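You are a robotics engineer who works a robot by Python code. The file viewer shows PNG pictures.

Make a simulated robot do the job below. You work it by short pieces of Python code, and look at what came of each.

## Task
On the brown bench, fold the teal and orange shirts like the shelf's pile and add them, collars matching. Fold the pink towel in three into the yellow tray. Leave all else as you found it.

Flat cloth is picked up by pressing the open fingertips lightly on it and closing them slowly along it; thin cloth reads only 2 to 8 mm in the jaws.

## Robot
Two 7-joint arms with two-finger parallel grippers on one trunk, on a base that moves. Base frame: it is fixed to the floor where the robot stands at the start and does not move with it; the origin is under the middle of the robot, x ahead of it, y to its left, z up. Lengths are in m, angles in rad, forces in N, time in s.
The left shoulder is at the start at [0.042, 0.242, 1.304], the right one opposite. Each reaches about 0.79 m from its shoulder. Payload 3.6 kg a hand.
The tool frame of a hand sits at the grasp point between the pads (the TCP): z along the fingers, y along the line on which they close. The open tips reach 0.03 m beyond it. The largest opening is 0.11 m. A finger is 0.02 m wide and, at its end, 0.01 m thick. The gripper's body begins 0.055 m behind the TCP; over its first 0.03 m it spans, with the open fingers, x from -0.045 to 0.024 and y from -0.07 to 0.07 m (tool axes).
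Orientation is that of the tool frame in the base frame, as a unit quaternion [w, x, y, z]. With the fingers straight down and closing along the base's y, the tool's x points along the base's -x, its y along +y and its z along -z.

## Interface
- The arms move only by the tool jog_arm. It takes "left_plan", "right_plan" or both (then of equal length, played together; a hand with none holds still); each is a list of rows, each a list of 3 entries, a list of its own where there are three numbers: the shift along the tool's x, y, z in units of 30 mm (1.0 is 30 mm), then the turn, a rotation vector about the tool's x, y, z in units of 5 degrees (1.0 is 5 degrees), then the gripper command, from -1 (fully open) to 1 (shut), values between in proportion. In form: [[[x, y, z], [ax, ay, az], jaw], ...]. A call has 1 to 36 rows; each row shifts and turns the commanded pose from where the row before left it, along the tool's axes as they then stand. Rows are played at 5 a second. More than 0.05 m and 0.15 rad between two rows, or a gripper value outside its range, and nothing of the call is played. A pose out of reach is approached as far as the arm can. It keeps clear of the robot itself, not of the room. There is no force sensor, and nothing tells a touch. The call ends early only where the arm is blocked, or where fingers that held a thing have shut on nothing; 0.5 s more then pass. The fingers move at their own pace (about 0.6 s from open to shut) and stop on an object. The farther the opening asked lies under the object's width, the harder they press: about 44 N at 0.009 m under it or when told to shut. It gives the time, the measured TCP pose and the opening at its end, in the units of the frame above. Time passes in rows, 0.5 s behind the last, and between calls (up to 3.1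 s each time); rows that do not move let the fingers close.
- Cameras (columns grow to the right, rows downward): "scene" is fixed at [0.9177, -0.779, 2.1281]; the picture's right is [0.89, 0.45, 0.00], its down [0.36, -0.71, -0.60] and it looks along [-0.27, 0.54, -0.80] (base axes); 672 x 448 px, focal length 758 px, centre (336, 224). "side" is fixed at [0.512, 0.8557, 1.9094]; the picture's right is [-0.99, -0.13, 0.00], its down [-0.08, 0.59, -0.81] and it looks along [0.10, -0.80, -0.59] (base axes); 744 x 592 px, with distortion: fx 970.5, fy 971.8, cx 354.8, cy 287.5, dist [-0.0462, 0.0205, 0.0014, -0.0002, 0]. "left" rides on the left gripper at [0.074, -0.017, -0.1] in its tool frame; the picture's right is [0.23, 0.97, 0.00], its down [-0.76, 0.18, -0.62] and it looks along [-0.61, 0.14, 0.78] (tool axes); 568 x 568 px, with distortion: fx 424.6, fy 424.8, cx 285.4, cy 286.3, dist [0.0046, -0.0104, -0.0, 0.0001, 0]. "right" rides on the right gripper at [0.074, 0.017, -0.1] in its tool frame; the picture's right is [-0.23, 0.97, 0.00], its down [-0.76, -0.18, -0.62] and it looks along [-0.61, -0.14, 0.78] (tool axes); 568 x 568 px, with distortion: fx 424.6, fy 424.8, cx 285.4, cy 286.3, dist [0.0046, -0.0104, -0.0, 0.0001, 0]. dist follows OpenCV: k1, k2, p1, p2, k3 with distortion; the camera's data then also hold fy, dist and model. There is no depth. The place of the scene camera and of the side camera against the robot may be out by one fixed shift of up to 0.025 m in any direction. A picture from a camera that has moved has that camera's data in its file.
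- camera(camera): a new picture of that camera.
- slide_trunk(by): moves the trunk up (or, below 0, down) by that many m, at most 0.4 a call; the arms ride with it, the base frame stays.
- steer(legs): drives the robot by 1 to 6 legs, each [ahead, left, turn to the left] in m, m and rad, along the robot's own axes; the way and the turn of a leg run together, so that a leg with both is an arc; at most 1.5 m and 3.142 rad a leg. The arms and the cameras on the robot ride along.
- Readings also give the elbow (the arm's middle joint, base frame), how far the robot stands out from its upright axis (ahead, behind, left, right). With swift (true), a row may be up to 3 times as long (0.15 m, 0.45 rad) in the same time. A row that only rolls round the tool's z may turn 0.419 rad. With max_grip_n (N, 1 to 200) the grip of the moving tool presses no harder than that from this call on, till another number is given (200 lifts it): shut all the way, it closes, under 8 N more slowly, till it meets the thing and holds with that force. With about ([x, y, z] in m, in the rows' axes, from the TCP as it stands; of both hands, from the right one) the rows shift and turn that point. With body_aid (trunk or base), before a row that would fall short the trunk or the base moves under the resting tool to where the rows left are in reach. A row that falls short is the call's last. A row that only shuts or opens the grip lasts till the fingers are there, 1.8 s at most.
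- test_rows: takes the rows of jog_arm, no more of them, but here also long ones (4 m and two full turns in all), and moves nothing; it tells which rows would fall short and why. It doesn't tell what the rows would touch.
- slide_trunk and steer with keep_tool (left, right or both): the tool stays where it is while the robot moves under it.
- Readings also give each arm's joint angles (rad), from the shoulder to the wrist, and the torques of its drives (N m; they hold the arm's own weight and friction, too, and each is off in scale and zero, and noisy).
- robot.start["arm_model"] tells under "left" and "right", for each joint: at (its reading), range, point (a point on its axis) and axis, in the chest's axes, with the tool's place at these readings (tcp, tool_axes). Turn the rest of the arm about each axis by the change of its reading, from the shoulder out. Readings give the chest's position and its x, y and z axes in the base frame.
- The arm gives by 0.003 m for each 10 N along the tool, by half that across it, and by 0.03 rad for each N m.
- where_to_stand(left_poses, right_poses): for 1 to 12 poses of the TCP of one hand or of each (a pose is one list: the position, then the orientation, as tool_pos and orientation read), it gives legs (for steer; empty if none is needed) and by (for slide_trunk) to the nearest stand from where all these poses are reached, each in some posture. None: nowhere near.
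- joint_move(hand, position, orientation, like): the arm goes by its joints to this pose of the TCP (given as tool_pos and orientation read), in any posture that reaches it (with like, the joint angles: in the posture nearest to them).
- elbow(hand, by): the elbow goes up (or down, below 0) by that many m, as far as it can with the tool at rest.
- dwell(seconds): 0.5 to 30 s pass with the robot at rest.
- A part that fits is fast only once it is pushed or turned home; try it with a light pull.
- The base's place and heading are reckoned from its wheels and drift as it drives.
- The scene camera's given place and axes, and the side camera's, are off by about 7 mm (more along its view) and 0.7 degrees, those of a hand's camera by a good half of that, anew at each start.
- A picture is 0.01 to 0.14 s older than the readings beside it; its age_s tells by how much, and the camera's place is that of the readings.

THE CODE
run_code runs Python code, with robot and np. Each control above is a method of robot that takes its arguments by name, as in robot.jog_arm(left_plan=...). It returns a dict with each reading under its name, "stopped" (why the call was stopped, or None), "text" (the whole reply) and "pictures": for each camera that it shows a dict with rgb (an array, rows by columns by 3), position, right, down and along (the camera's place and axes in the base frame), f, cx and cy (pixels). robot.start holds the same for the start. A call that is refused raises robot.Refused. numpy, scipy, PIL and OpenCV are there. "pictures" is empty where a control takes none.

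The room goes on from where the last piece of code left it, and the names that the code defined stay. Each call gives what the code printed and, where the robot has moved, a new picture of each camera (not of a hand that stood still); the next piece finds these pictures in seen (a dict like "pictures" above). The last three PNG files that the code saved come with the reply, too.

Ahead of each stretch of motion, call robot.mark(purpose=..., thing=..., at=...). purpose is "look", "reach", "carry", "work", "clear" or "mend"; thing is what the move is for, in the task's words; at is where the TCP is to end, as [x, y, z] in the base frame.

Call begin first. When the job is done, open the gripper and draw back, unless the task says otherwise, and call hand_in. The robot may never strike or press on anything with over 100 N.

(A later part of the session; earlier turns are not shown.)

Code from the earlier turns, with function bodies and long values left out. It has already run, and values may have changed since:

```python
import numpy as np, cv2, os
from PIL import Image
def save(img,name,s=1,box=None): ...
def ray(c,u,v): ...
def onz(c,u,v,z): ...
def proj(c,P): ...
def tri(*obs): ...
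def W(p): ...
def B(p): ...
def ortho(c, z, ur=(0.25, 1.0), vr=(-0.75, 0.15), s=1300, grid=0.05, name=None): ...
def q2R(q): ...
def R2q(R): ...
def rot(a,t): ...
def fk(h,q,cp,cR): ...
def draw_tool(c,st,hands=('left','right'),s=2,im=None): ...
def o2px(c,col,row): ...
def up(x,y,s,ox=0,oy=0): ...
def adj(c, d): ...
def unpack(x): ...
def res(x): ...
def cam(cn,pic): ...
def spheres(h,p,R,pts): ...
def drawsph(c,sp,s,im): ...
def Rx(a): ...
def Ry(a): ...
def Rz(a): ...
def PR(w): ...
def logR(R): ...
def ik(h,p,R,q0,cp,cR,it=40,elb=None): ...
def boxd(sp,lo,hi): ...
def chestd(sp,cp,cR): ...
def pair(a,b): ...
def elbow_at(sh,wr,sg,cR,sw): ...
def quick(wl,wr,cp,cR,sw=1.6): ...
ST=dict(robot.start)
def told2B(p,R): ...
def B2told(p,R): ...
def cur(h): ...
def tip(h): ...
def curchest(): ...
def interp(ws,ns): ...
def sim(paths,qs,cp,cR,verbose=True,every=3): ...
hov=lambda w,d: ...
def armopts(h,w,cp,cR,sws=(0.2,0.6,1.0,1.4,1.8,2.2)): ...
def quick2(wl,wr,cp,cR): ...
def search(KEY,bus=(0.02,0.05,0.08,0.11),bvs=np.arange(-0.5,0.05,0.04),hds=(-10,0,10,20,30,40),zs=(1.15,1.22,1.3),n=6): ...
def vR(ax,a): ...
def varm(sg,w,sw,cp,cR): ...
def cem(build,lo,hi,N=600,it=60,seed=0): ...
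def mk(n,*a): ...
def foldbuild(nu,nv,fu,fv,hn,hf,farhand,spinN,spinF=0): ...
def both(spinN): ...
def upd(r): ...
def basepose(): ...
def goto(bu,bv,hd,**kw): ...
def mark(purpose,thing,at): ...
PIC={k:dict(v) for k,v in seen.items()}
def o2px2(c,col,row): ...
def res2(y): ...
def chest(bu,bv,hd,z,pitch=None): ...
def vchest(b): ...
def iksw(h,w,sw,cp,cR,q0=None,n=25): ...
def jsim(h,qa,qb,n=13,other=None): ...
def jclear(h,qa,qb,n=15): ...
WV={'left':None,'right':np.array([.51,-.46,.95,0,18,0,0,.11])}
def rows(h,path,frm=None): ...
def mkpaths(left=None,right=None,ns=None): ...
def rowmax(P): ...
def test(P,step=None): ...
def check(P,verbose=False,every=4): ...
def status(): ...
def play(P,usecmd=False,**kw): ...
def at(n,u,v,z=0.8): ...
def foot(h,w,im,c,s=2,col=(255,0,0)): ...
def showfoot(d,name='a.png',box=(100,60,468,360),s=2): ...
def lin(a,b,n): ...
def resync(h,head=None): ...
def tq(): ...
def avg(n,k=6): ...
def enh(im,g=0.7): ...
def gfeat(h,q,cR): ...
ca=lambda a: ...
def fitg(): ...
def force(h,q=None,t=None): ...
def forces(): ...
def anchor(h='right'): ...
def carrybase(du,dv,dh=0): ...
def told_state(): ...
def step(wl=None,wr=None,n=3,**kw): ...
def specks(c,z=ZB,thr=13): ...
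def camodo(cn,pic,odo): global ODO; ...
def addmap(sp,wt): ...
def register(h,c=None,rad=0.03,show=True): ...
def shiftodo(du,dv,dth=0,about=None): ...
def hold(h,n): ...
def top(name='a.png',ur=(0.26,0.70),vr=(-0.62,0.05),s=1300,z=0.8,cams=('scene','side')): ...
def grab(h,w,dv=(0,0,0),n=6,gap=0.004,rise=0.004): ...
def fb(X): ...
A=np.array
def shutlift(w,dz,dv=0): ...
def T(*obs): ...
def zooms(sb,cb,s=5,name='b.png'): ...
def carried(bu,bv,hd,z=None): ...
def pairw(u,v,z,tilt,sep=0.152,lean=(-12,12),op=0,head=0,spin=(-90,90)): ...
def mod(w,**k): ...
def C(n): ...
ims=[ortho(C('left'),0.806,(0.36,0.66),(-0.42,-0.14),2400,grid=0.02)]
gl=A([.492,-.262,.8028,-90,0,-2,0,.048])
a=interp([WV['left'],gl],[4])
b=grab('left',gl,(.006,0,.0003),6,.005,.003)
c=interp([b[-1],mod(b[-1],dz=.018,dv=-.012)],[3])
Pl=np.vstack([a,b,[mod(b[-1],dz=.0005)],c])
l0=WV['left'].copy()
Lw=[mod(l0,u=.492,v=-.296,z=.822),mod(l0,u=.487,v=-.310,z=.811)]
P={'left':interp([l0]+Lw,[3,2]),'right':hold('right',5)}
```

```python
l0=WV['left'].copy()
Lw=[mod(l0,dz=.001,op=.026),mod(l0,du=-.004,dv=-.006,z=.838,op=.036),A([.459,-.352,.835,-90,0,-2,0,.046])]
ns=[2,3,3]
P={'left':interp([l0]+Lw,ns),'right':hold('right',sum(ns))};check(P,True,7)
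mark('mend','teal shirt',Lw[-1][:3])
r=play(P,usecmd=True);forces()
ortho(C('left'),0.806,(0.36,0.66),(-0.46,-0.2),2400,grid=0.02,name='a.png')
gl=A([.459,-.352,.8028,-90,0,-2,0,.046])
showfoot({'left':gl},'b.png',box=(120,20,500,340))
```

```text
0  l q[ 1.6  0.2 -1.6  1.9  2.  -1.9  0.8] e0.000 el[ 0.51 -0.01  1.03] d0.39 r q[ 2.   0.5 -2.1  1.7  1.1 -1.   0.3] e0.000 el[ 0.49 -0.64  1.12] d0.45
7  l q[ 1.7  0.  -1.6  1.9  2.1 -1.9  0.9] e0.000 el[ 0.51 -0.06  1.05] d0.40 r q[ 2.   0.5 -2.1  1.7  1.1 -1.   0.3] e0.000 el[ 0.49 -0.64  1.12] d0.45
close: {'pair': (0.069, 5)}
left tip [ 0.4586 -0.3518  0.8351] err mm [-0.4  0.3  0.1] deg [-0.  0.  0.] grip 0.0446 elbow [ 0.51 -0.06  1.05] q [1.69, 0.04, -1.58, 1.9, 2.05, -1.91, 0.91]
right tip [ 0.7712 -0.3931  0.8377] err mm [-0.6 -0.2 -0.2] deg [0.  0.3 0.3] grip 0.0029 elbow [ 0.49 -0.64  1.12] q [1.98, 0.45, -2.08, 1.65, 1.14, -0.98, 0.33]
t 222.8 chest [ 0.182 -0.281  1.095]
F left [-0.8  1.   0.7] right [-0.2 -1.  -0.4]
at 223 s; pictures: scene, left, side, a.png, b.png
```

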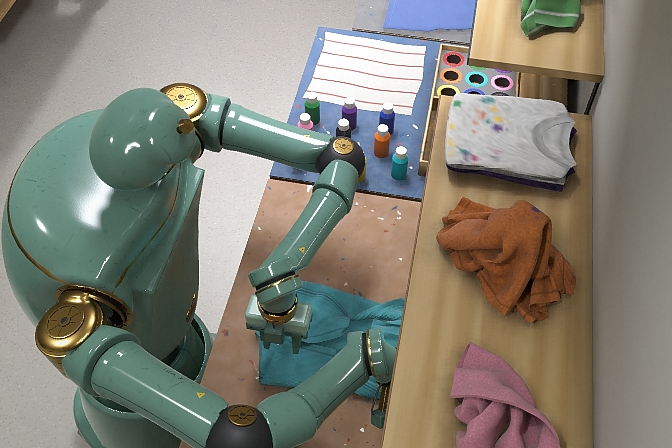

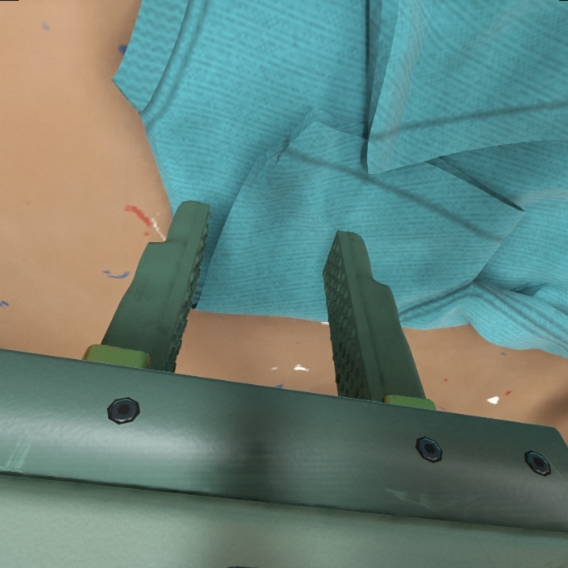

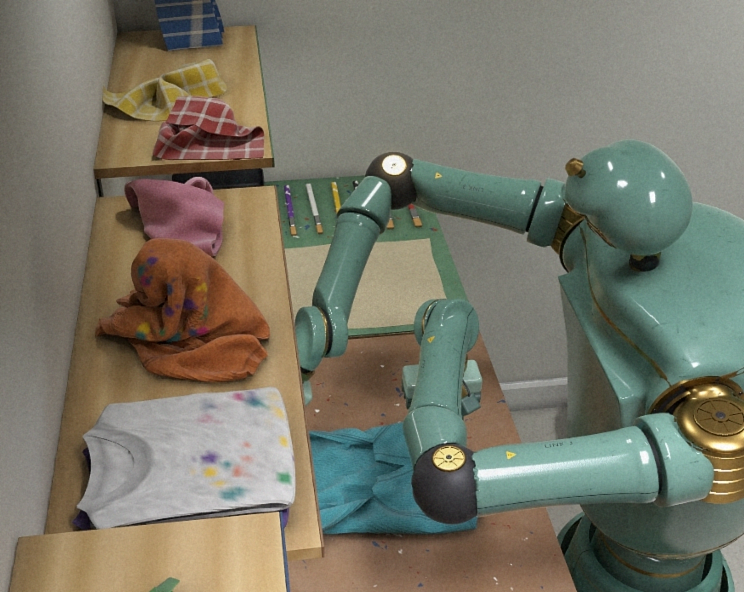

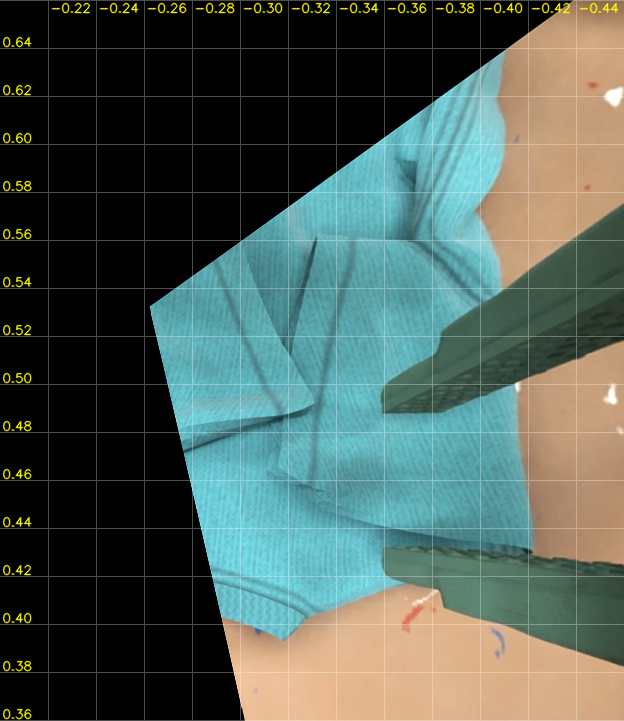

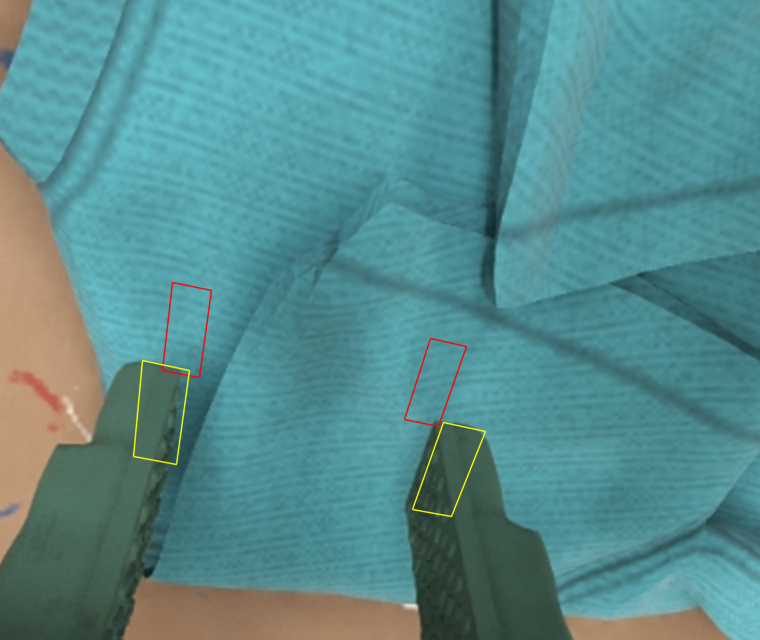

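```python
gl=A([.461,-.350,.8028,-90,0,-2,0,.046])
a=interp([WV['left'],gl],[3]);b=grab('left',gl,(.006,0,.0003),6,.005,.003);c=interp([b[-1],mod(b[-1],dz=.028,dv=.008)],[3])
Pl=np.vstack([a,b,[mod(b[-1],dz=.0005)],c]);P={'left':Pl,'right':hold('right',len(Pl))};check(P)
mark('mend','teal shirt',Pl[-1][:3])
r=play(P,usecmd=True);forces()
save(enh(avg('right',4),0.7),'b.png',1.5)
```

```text
close: {'pair': (0.069, 13)}
left tip [ 0.4668 -0.3424  0.8336] err mm [-0.2 -0.4 -0.5] deg [-0.   0.  -0.1] grip 0.0 elbow [ 0.51 -0.05  1.05] q [1.68, 0.08, -1.57, 1.91, 2.05, -1.91, 0.88]
right tip [ 0.7712 -0.3931  0.8381] err mm [-0.6 -0.2  0.2] deg [0.  0.3 0.3] grip 0.0029 elbow [ 0.49 -0.64  1.12] q [1.98, 0.46, -2.08, 1.66, 1.15, -0.99, 0.33]
t 226.2 chest [ 0.182 -0.281  1.093]
F left [-0.7 -0.   0.7] right [-2.1 -1.3  1.3]
at 226 s; pictures: scene, left, side, b.png
```

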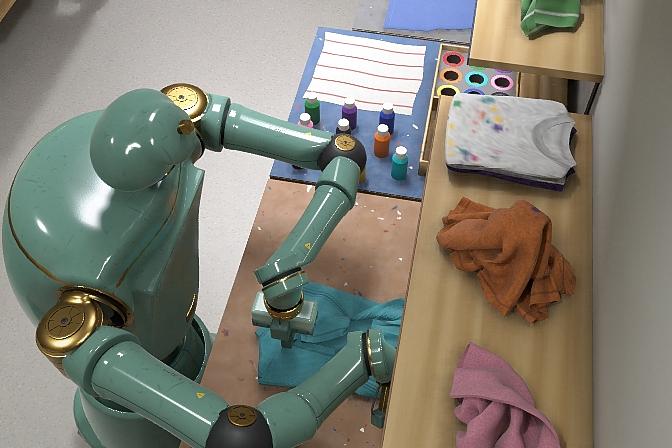

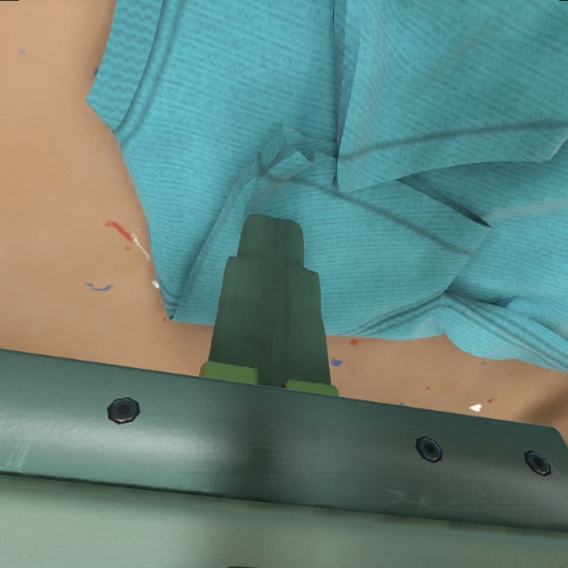

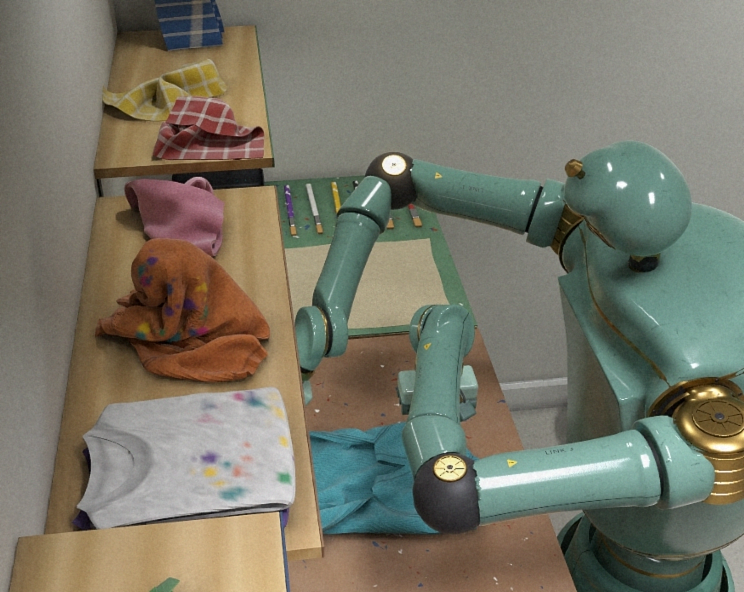

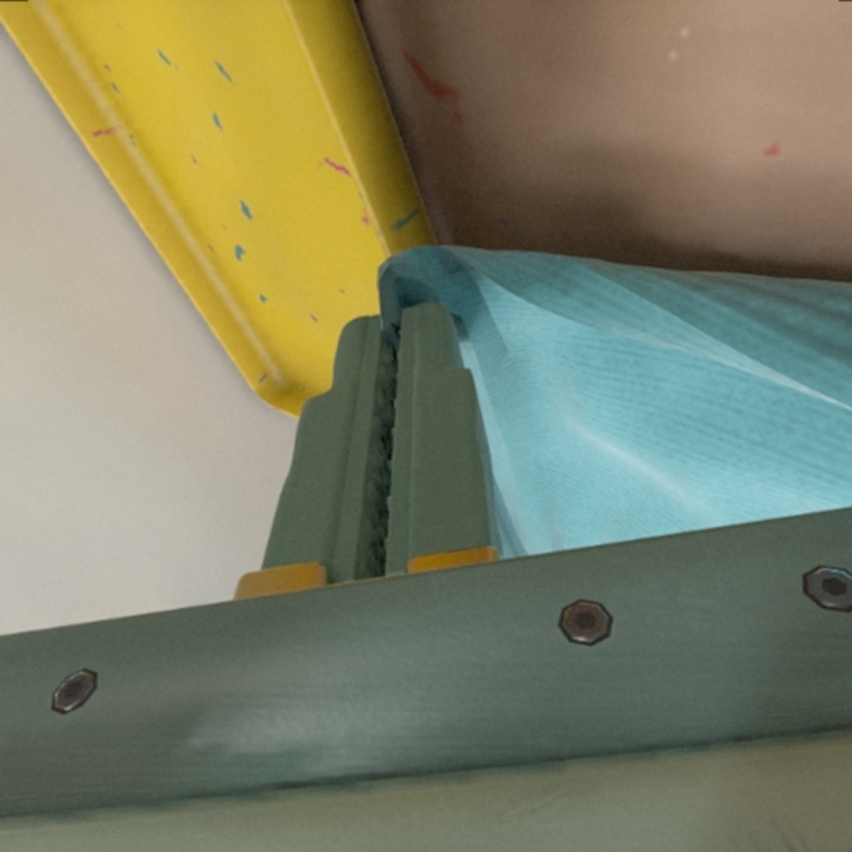

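```python
print(at('left',232,215,0.805),at('left',255,177,0.805))
gl=A([.464,-.350,.8009,-90,1,-2,0,.046])
a=interp([WV['left'],mod(gl,z=.822),gl],[3,2]);b=grab('left',gl,(.006,0,.0003),6,.005,.003);c=interp([b[-1],mod(b[-1],dz=.028,dv=.008)],[3])
Pl=np.vstack([a,b,[mod(b[-1],dz=.0005)],c]);P={'left':Pl,'right':hold('right',len(Pl))};check(P)
mark('mend','teal shirt',Pl[-1][:3])
r=play(P,usecmd=True);forces()
```

```text
[ 0.4502 -0.3526  0.805 ] [ 0.4567 -0.3331  0.805 ]
close: {'pair': (0.069, 15)}
left tip [ 0.4695 -0.3414  0.8317] err mm [-0.5  0.6 -0.5] deg [ 0.1 -0.1 -0.1] grip 0.0068 elbow [ 0.51 -0.05  1.05] q [1.7, 0.07, -1.59, 1.91, 2.03, -1.9, 0.88]
right tip [ 0.7713 -0.3931  0.838 ] err mm [-0.6 -0.2  0.1] deg [-0.   0.2  0.2] grip 0.0029 elbow [ 0.49 -0.64  1.12] q [1.98, 0.46, -2.08, 1.65, 1.15, -0.99, 0.33]
t 229.9 chest [ 0.182 -0.281  1.093]
F left [-1.4  1.3  3.1] right [-0.5 -0.8 -0.1]
at 230 s; pictures: scene, left, side
```

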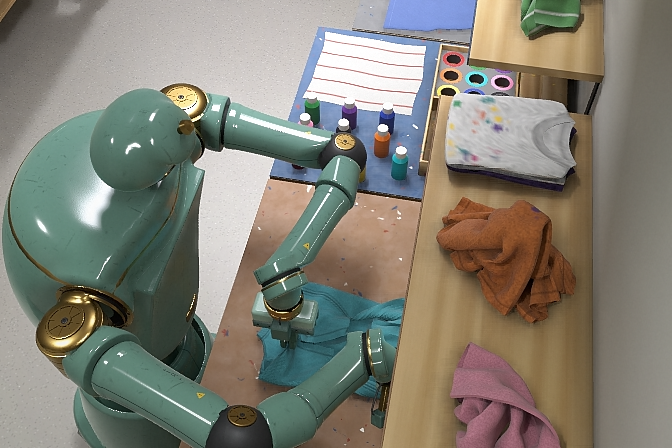

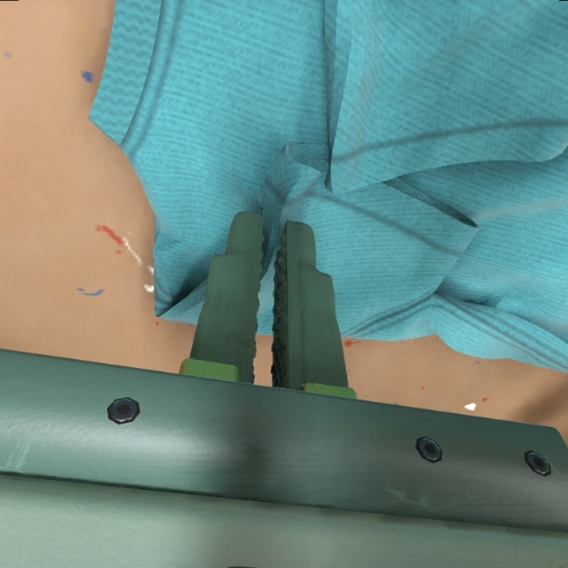

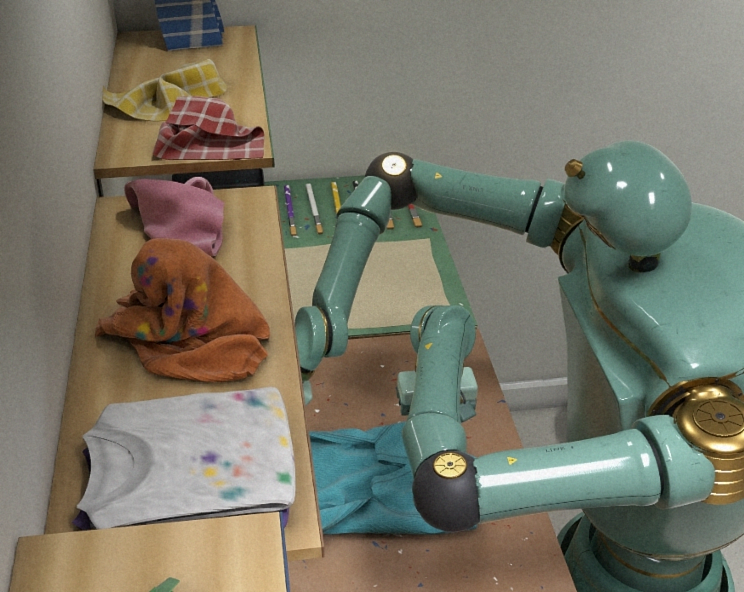

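```python
save(enh(avg('left',5),0.9)[60:380,80:520],'b.png',3)
ortho(C('left'),0.806,(0.36,0.66),(-0.46,-0.2),2400,grid=0.02,name='a.png')
r=robot.camera(camera='left');print({k:v for k,v in r.items() if 'grip' in k})
```

```text
{}
at 230 s; pictures: b.png, a.png
```

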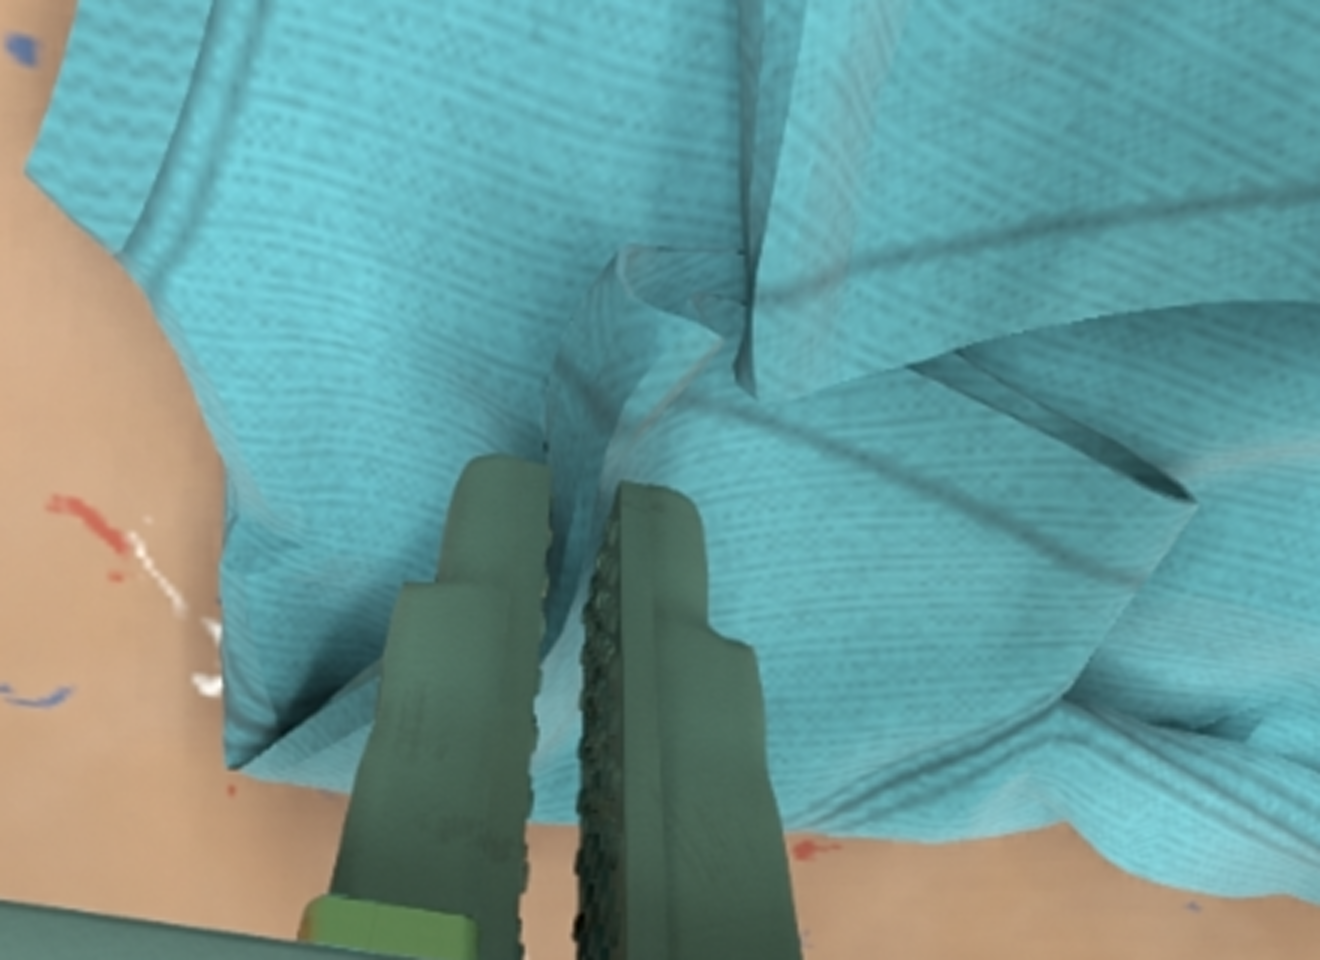

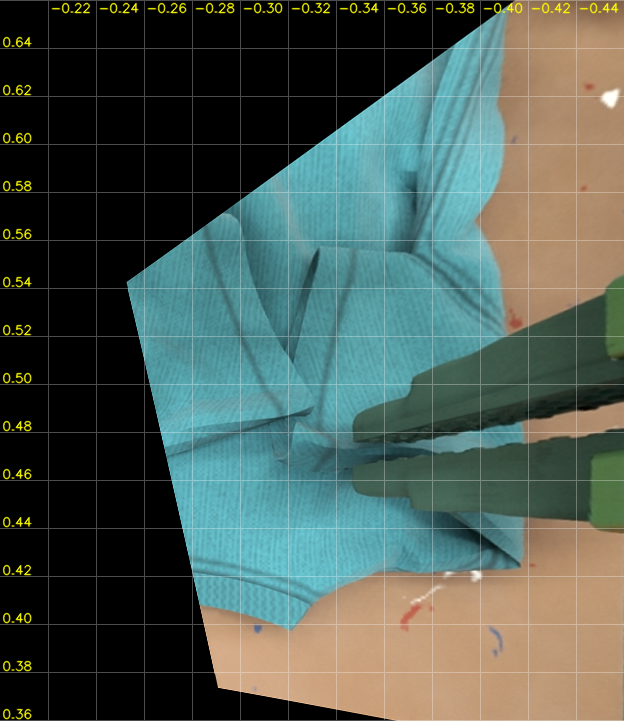

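```python
gl=A([.4685,-.349,.8030,-90,0,-2,0,.028])
a=interp([WV['left'],mod(gl,z=.822),gl],[2,2]);
Pl=np.vstack([a,lin(gl,mod(gl,op=.012,z=.8033),3),[mod(gl,op=0,z=.8033)],[mod(gl,op=0,z=.8033)]]);P={'left':Pl,'right':hold('right',len(Pl))}
mark('mend','teal shirt',Pl[-1][:3])
r=play(P,usecmd=True);forces()
if 0.001<ST['left_grip_width']<0.006:
    c=interp([WV['left'],mod(WV['left'],dz=.028,dv=.008)],[3]);r=play({'left':c,'right':hold('right',3)},usecmd=True);forces()
```

```text
left tip [ 0.468  -0.3492  0.8037] err mm [-0.6 -0.3  0.4] deg [ 0.1 -0.2 -0.1] grip 0.005 elbow [ 0.51 -0.06  1.02] q [1.61, 0.05, -1.6, 1.86, 1.96, -1.89, 0.85]
right tip [ 0.7712 -0.393   0.838 ] err mm [-0.7 -0.1  0.1] deg [0.  0.3 0.3] grip 0.0029 elbow [ 0.49 -0.64  1.12] q [1.98, 0.46, -2.08, 1.65, 1.15, -0.99, 0.33]
t 233.7 chest [ 0.182 -0.281  1.094]
F left [0.2 0.2 3.2] right [-0.1 -0.6 -0.7]
left tip [ 0.4679 -0.3407  0.8307] err mm [-0.7  0.3 -0.6] deg [ 0.  -0.2 -0.3] grip 0.005 elbow [ 0.51 -0.05  1.05] q [1.69, 0.08, -1.58, 1.91, 2.04, -1.9, 0.87]
right tip [ 0.7712 -0.393   0.8381] err mm [-0.7 -0.1  0.2] deg [0.  0.3 0.3] grip 0.0029 elbow [ 0.49 -0.64  1.12] q [1.98, 0.46, -2.08, 1.65, 1.15, -0.99, 0.33]
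t 234.6 chest [ 0.182 -0.281  1.094]
F left [-0.5 -0.2  1.6] right [-0.3 -0.6  0.1]
at 235 s; pictures: scene, side
```

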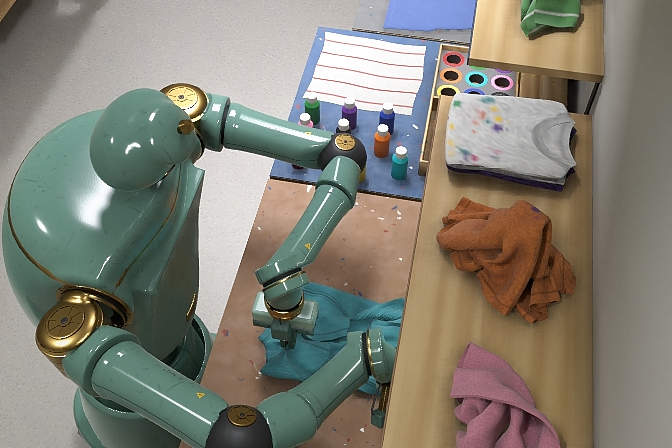

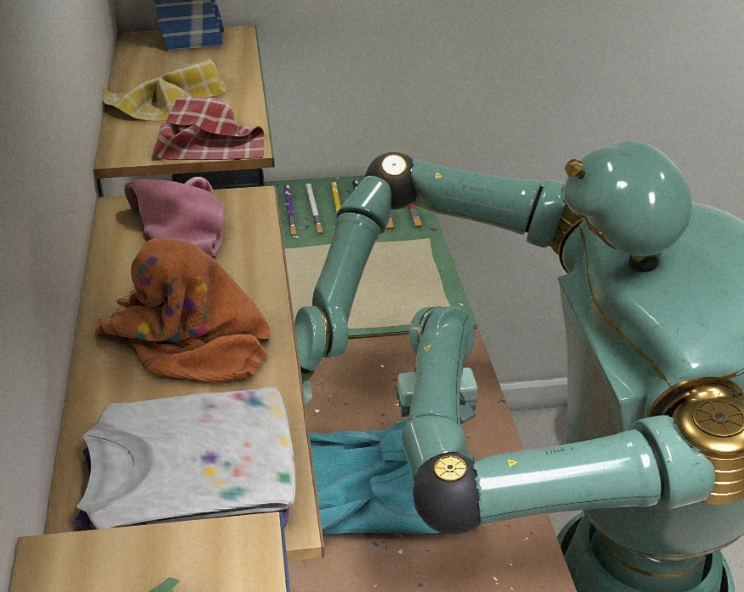

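```python
save(enh(avg('left',5),0.9)[0:400,40:568],'b.png',2.4)
top('a.png',(0.34,0.68),(-0.45,-0.12),1800,0.805)
```

```text
at 235 s; pictures: b.png, a.png
```

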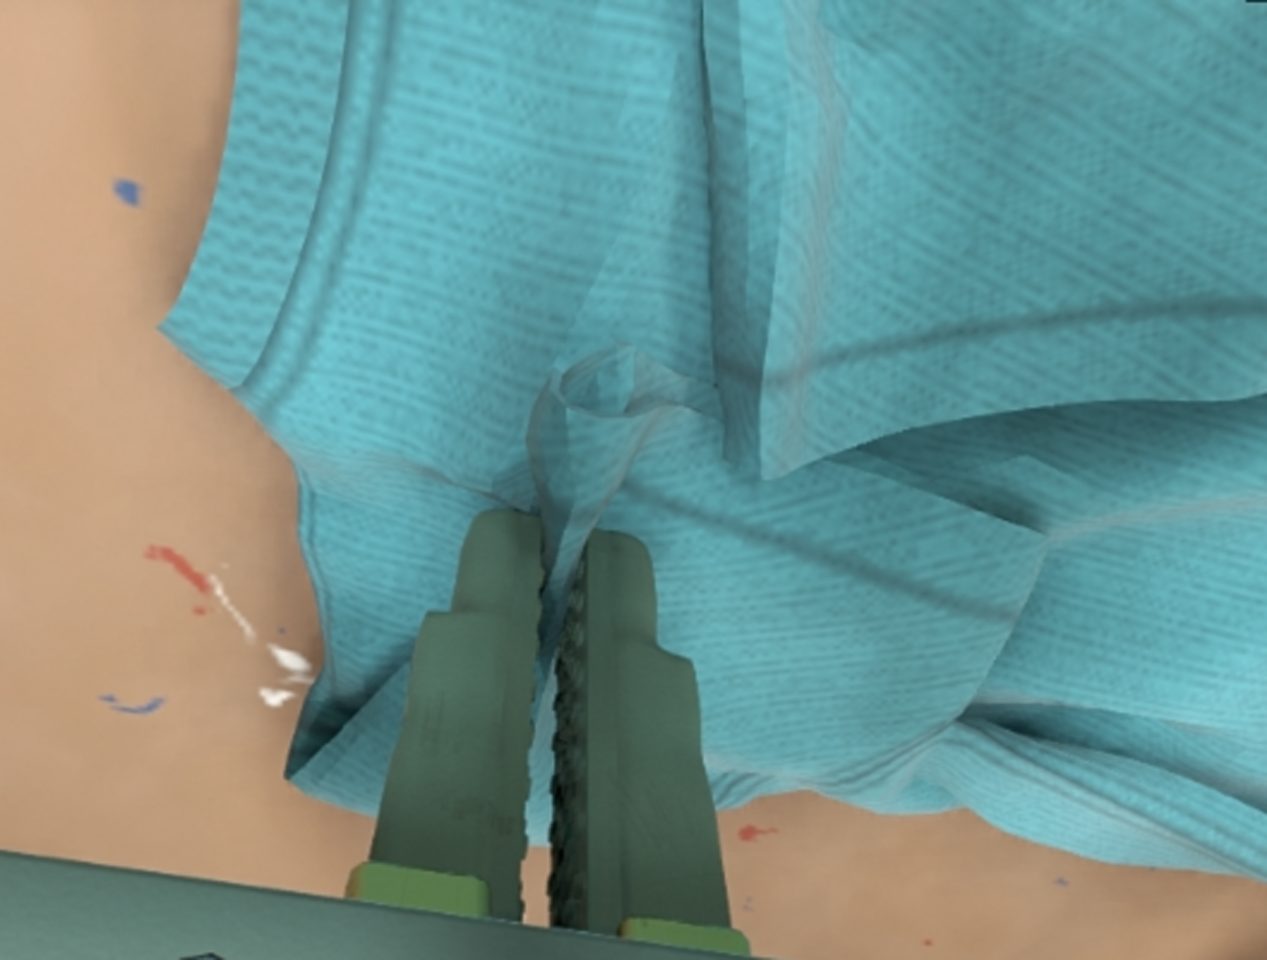

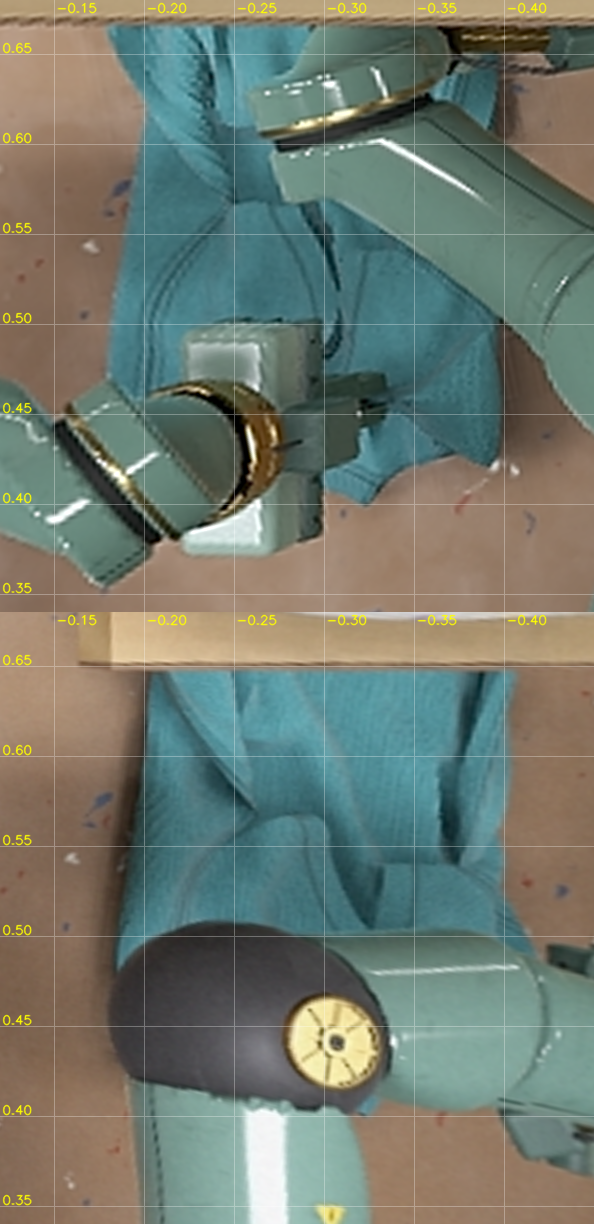

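```python
l0=WV['left'].copy();g0=mod(l0,u=.466,v=-.349,z=.808)
Pl=np.vstack([interp([l0,g0],[3]),[mod(g0,op=.022,z=.809)],[mod(g0,op=.024,z=.8105,u=.467)]]);P={'left':Pl,'right':hold('right',len(Pl))}
mark('mend','teal shirt',Pl[-1][:3])
r=play(P,usecmd=True);forces()
save(enh(avg('left',5),0.9)[0:400,40:568],'b.png',2.4)
```

```text
left tip [ 0.4664 -0.349   0.8097] err mm [-0.6 -0.1 -0.8] deg [ 0.2 -0.1 -0.1] grip 0.0238 elbow [ 0.51 -0.06  1.03] q [1.62, 0.05, -1.6, 1.87, 1.98, -1.9, 0.86]
right tip [ 0.7712 -0.393   0.8379] err mm [-0.7 -0.1 -0. ] deg [0.  0.3 0.3] grip 0.0029 elbow [ 0.49 -0.64  1.12] q [1.98, 0.45, -2.08, 1.65, 1.14, -0.98, 0.33]
t 236.1 chest [ 0.182 -0.281  1.095]
F left [-0.7 -0.2  0.6] right [-0.3 -0.9 -0.5]
at 236 s; pictures: scene, left, side, b.png
```

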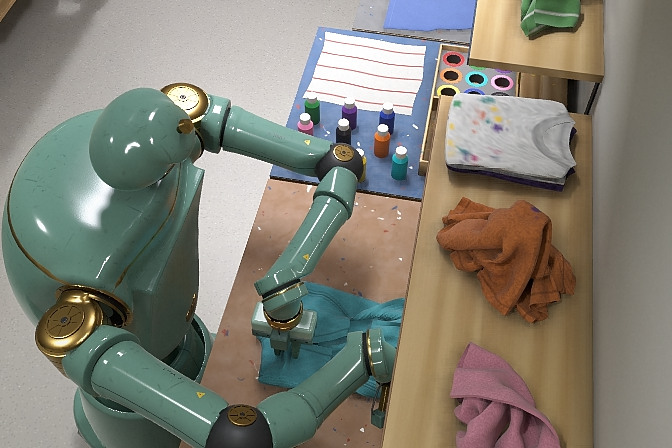

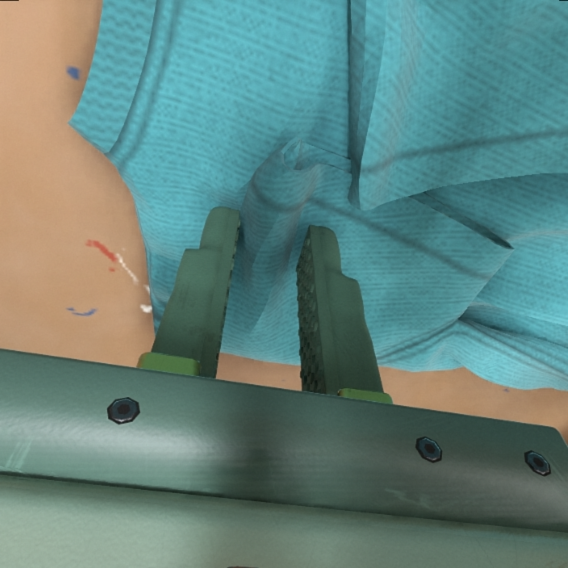

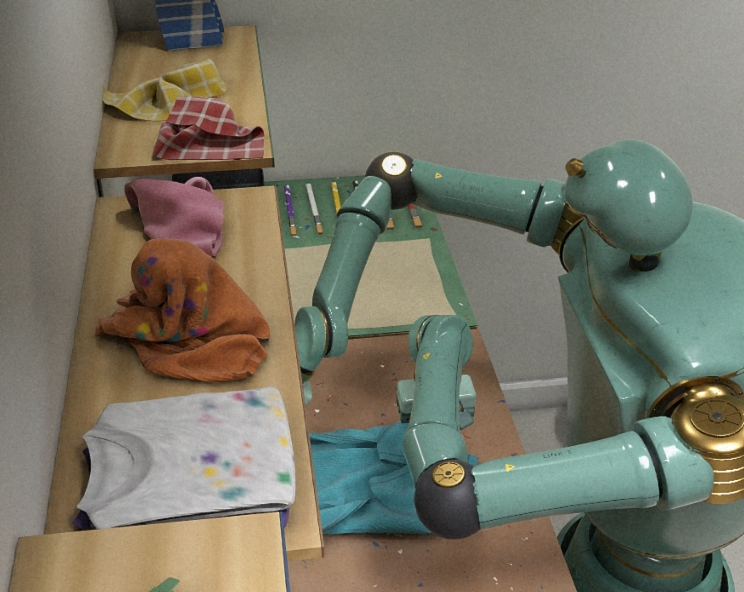

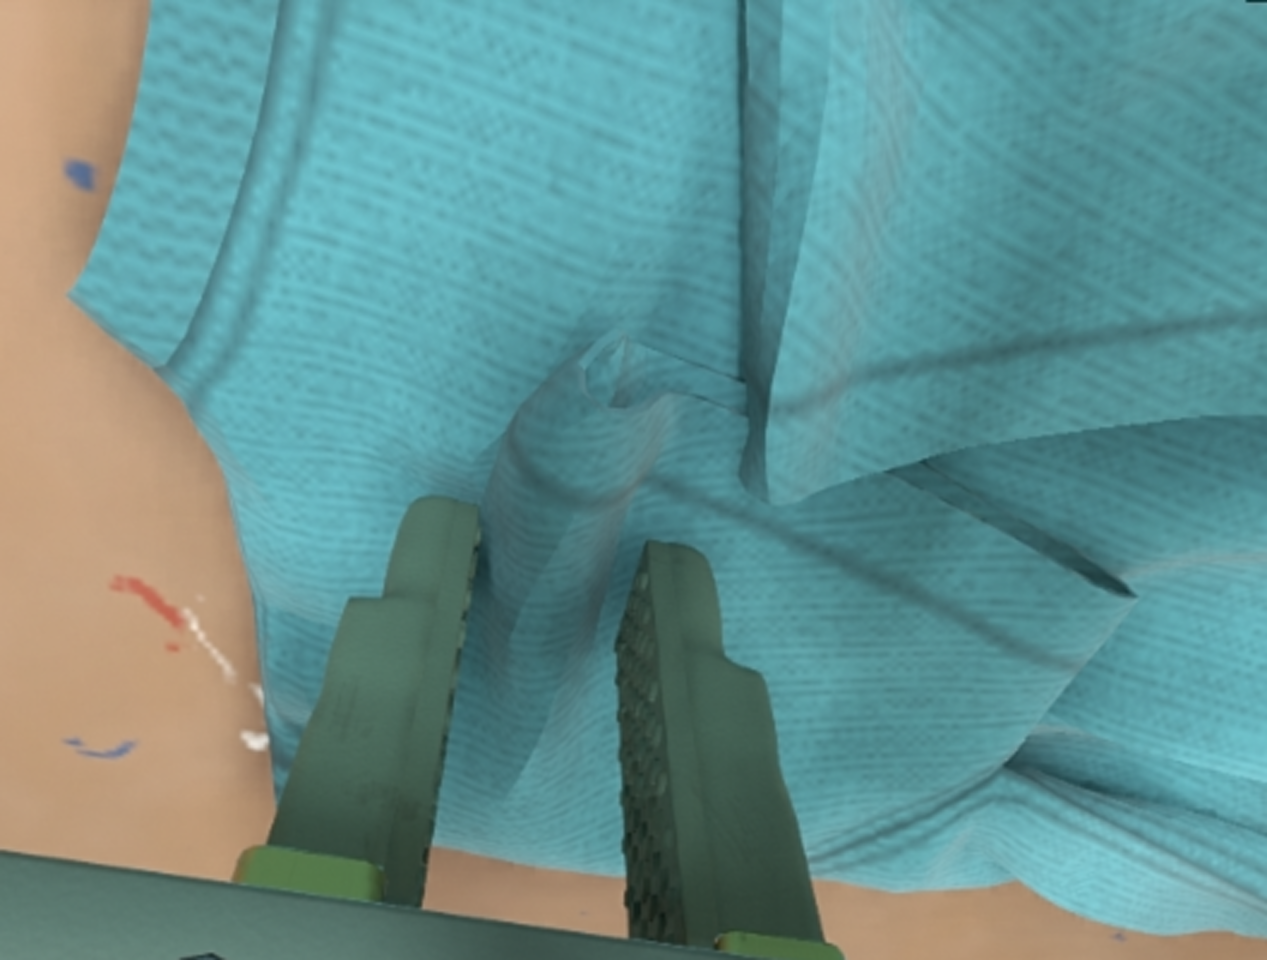

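```python
g0=mod(WV['left'],z=.8088,u=.4665)
Pl=np.vstack([lin(WV['left'],mod(g0,op=.012),2),[mod(g0,op=0)],[mod(g0,op=0)]]);P={'left':Pl,'right':hold('right',len(Pl))}
r=play(P,usecmd=True)
if 0.001<ST['left_grip_width']<0.006:
    c=interp([WV['left'],mod(WV['left'],dz=.028,dv=.008)],[3]);r=play({'left':c,'right':hold('right',3)},usecmd=True);forces()
save(enh(avg('left',5),0.9)[0:400,40:568],'b.png',2)
```

```text
left tip [ 0.4662 -0.3491  0.8083] err mm [-0.3 -0.2 -0.5] deg [ 0.2  0.1 -0.1] grip 0.0047 elbow [ 0.51 -0.06  1.03] q [1.62, 0.05, -1.6, 1.86, 1.98, -1.9, 0.86]
right tip [ 0.7713 -0.393   0.8379] err mm [-0.6 -0.1 -0. ] deg [0.  0.3 0.3] grip 0.0029 elbow [ 0.49 -0.64  1.12] q [1.98, 0.45, -2.08, 1.65, 1.14, -0.98, 0.33]
t 238.2 chest [ 0.182 -0.281  1.095]
left tip [ 0.4661 -0.3411  0.836 ] err mm [-0.4 -0.2 -0.8] deg [ 0.2  0.1 -0.3] grip 0.0047 elbow [ 0.51 -0.05  1.05] q [1.69, 0.08, -1.57, 1.9, 2.06, -1.91, 0.88]
right tip [ 0.7711 -0.3931  0.8381] err mm [-0.7 -0.2  0.2] deg [0.  0.3 0.3] grip 0.0029 elbow [ 0.49 -0.64  1.12] q [1.98, 0.45, -2.08, 1.65, 1.14, -0.98, 0.33]
t 239.1 chest [ 0.182 -0.281  1.095]
F left [-0.5 -0.3  1.5] right [-1.6 -1.   1.2]
at 239 s; pictures: scene, left, side, b.png
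```

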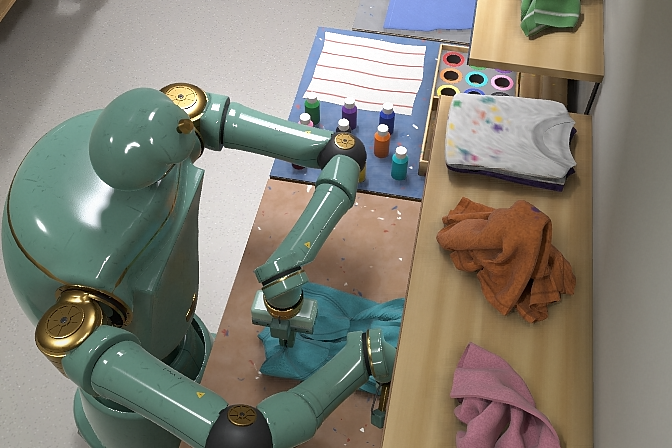

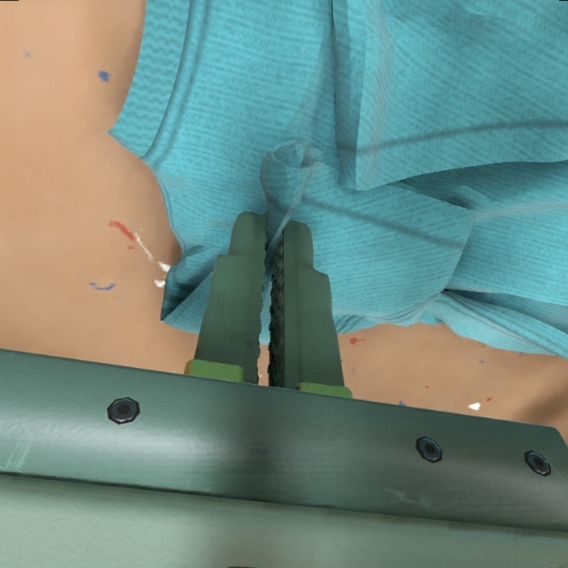

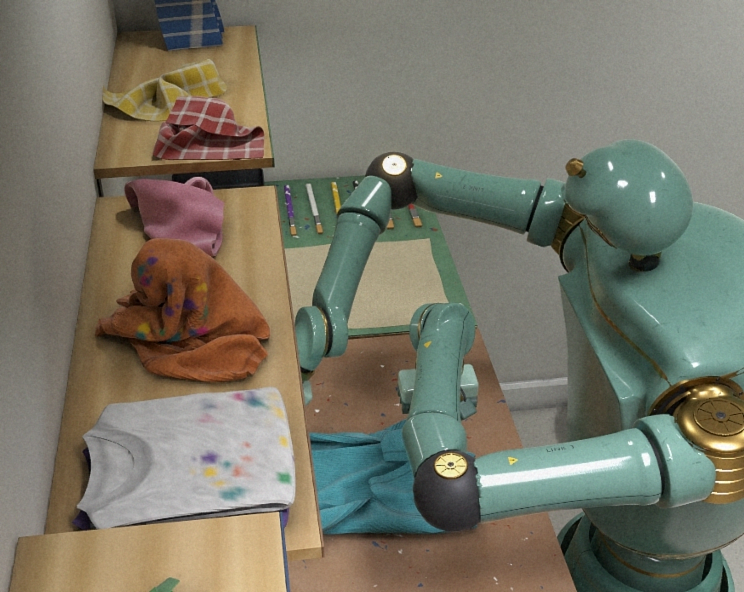

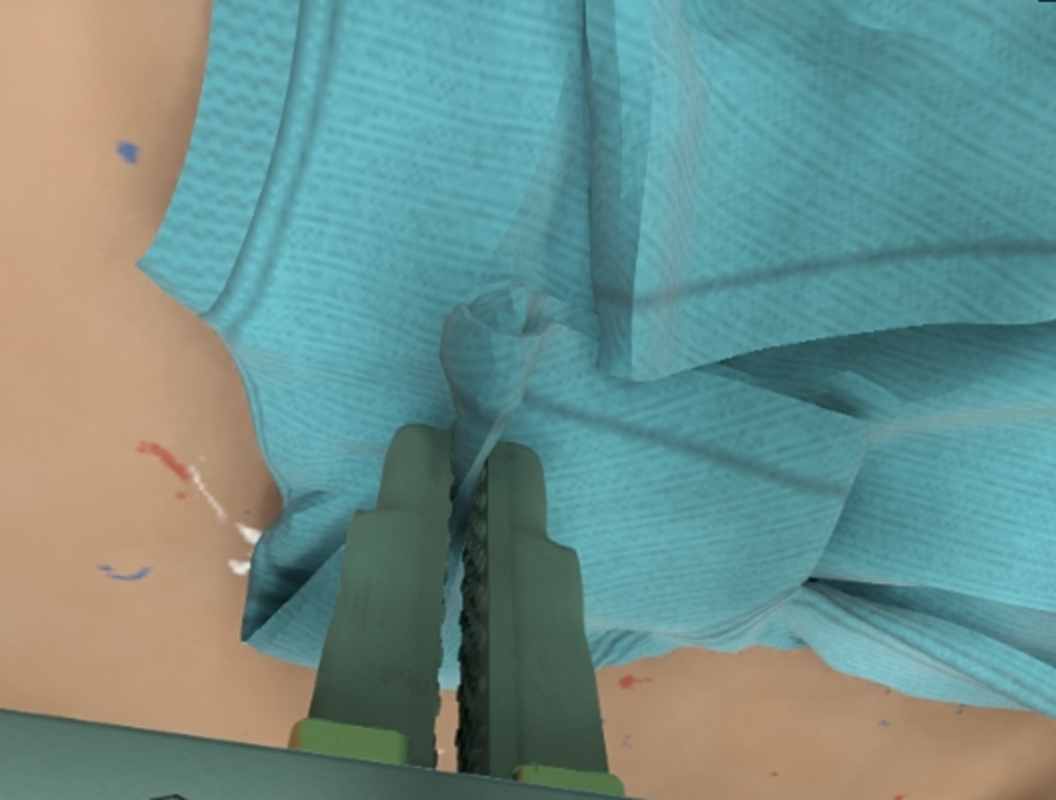

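```python
l0=WV['left'].copy();g0=mod(l0,u=.464,v=-.350,z=.8025)
Pl=np.vstack([interp([l0,g0],[3]),lin(g0,mod(g0,op=.034,du=-.009,z=.8018),3),interp([mod(g0,op=.034,du=-.009,z=.8018),mod(g0,op=.04,du=0,z=.832),mod(g0,op=.048,u=.522,v=-.348,z=.832)],[3,4])]);P={'left':Pl,'right':hold('right',len(Pl))};check(P)
mark('mend','teal shirt',Pl[-1][:3])
r=play(P,usecmd=True);forces()
gl=A([.524,-.348,.803,-90,0,-2,0,.048])
showfoot({'left':gl},'b.png',box=(20,20,500,380))
ortho(C('left'),0.806,(0.36,0.66),(-0.46,-0.2),2400,grid=0.02,name='a.png')
```

```text
close: {'pair': (0.027, 12)}
left tip [ 0.5217 -0.3479  0.831 ] err mm [-0.3 -0.  -1. ] deg [ 0.2  0.1 -0.3] grip 0.0479 elbow [ 0.51 -0.05  1.04] q [1.66, 0.06, -1.54, 1.7, 2.05, -1.93, 0.69]
right tip [ 0.7713 -0.393   0.838 ] err mm [-0.6 -0.1  0.1] deg [0.  0.3 0.3] grip 0.0029 elbow [ 0.49 -0.64  1.12] q [1.98, 0.45, -2.08, 1.65, 1.14, -0.98, 0.33]
t 242.2 chest [ 0.182 -0.281  1.095]
F left [-1.3  1.   1.8] right [-1.4 -1.1  0.7]
at 242 s; pictures: scene, left, side, b.png, a.png
```

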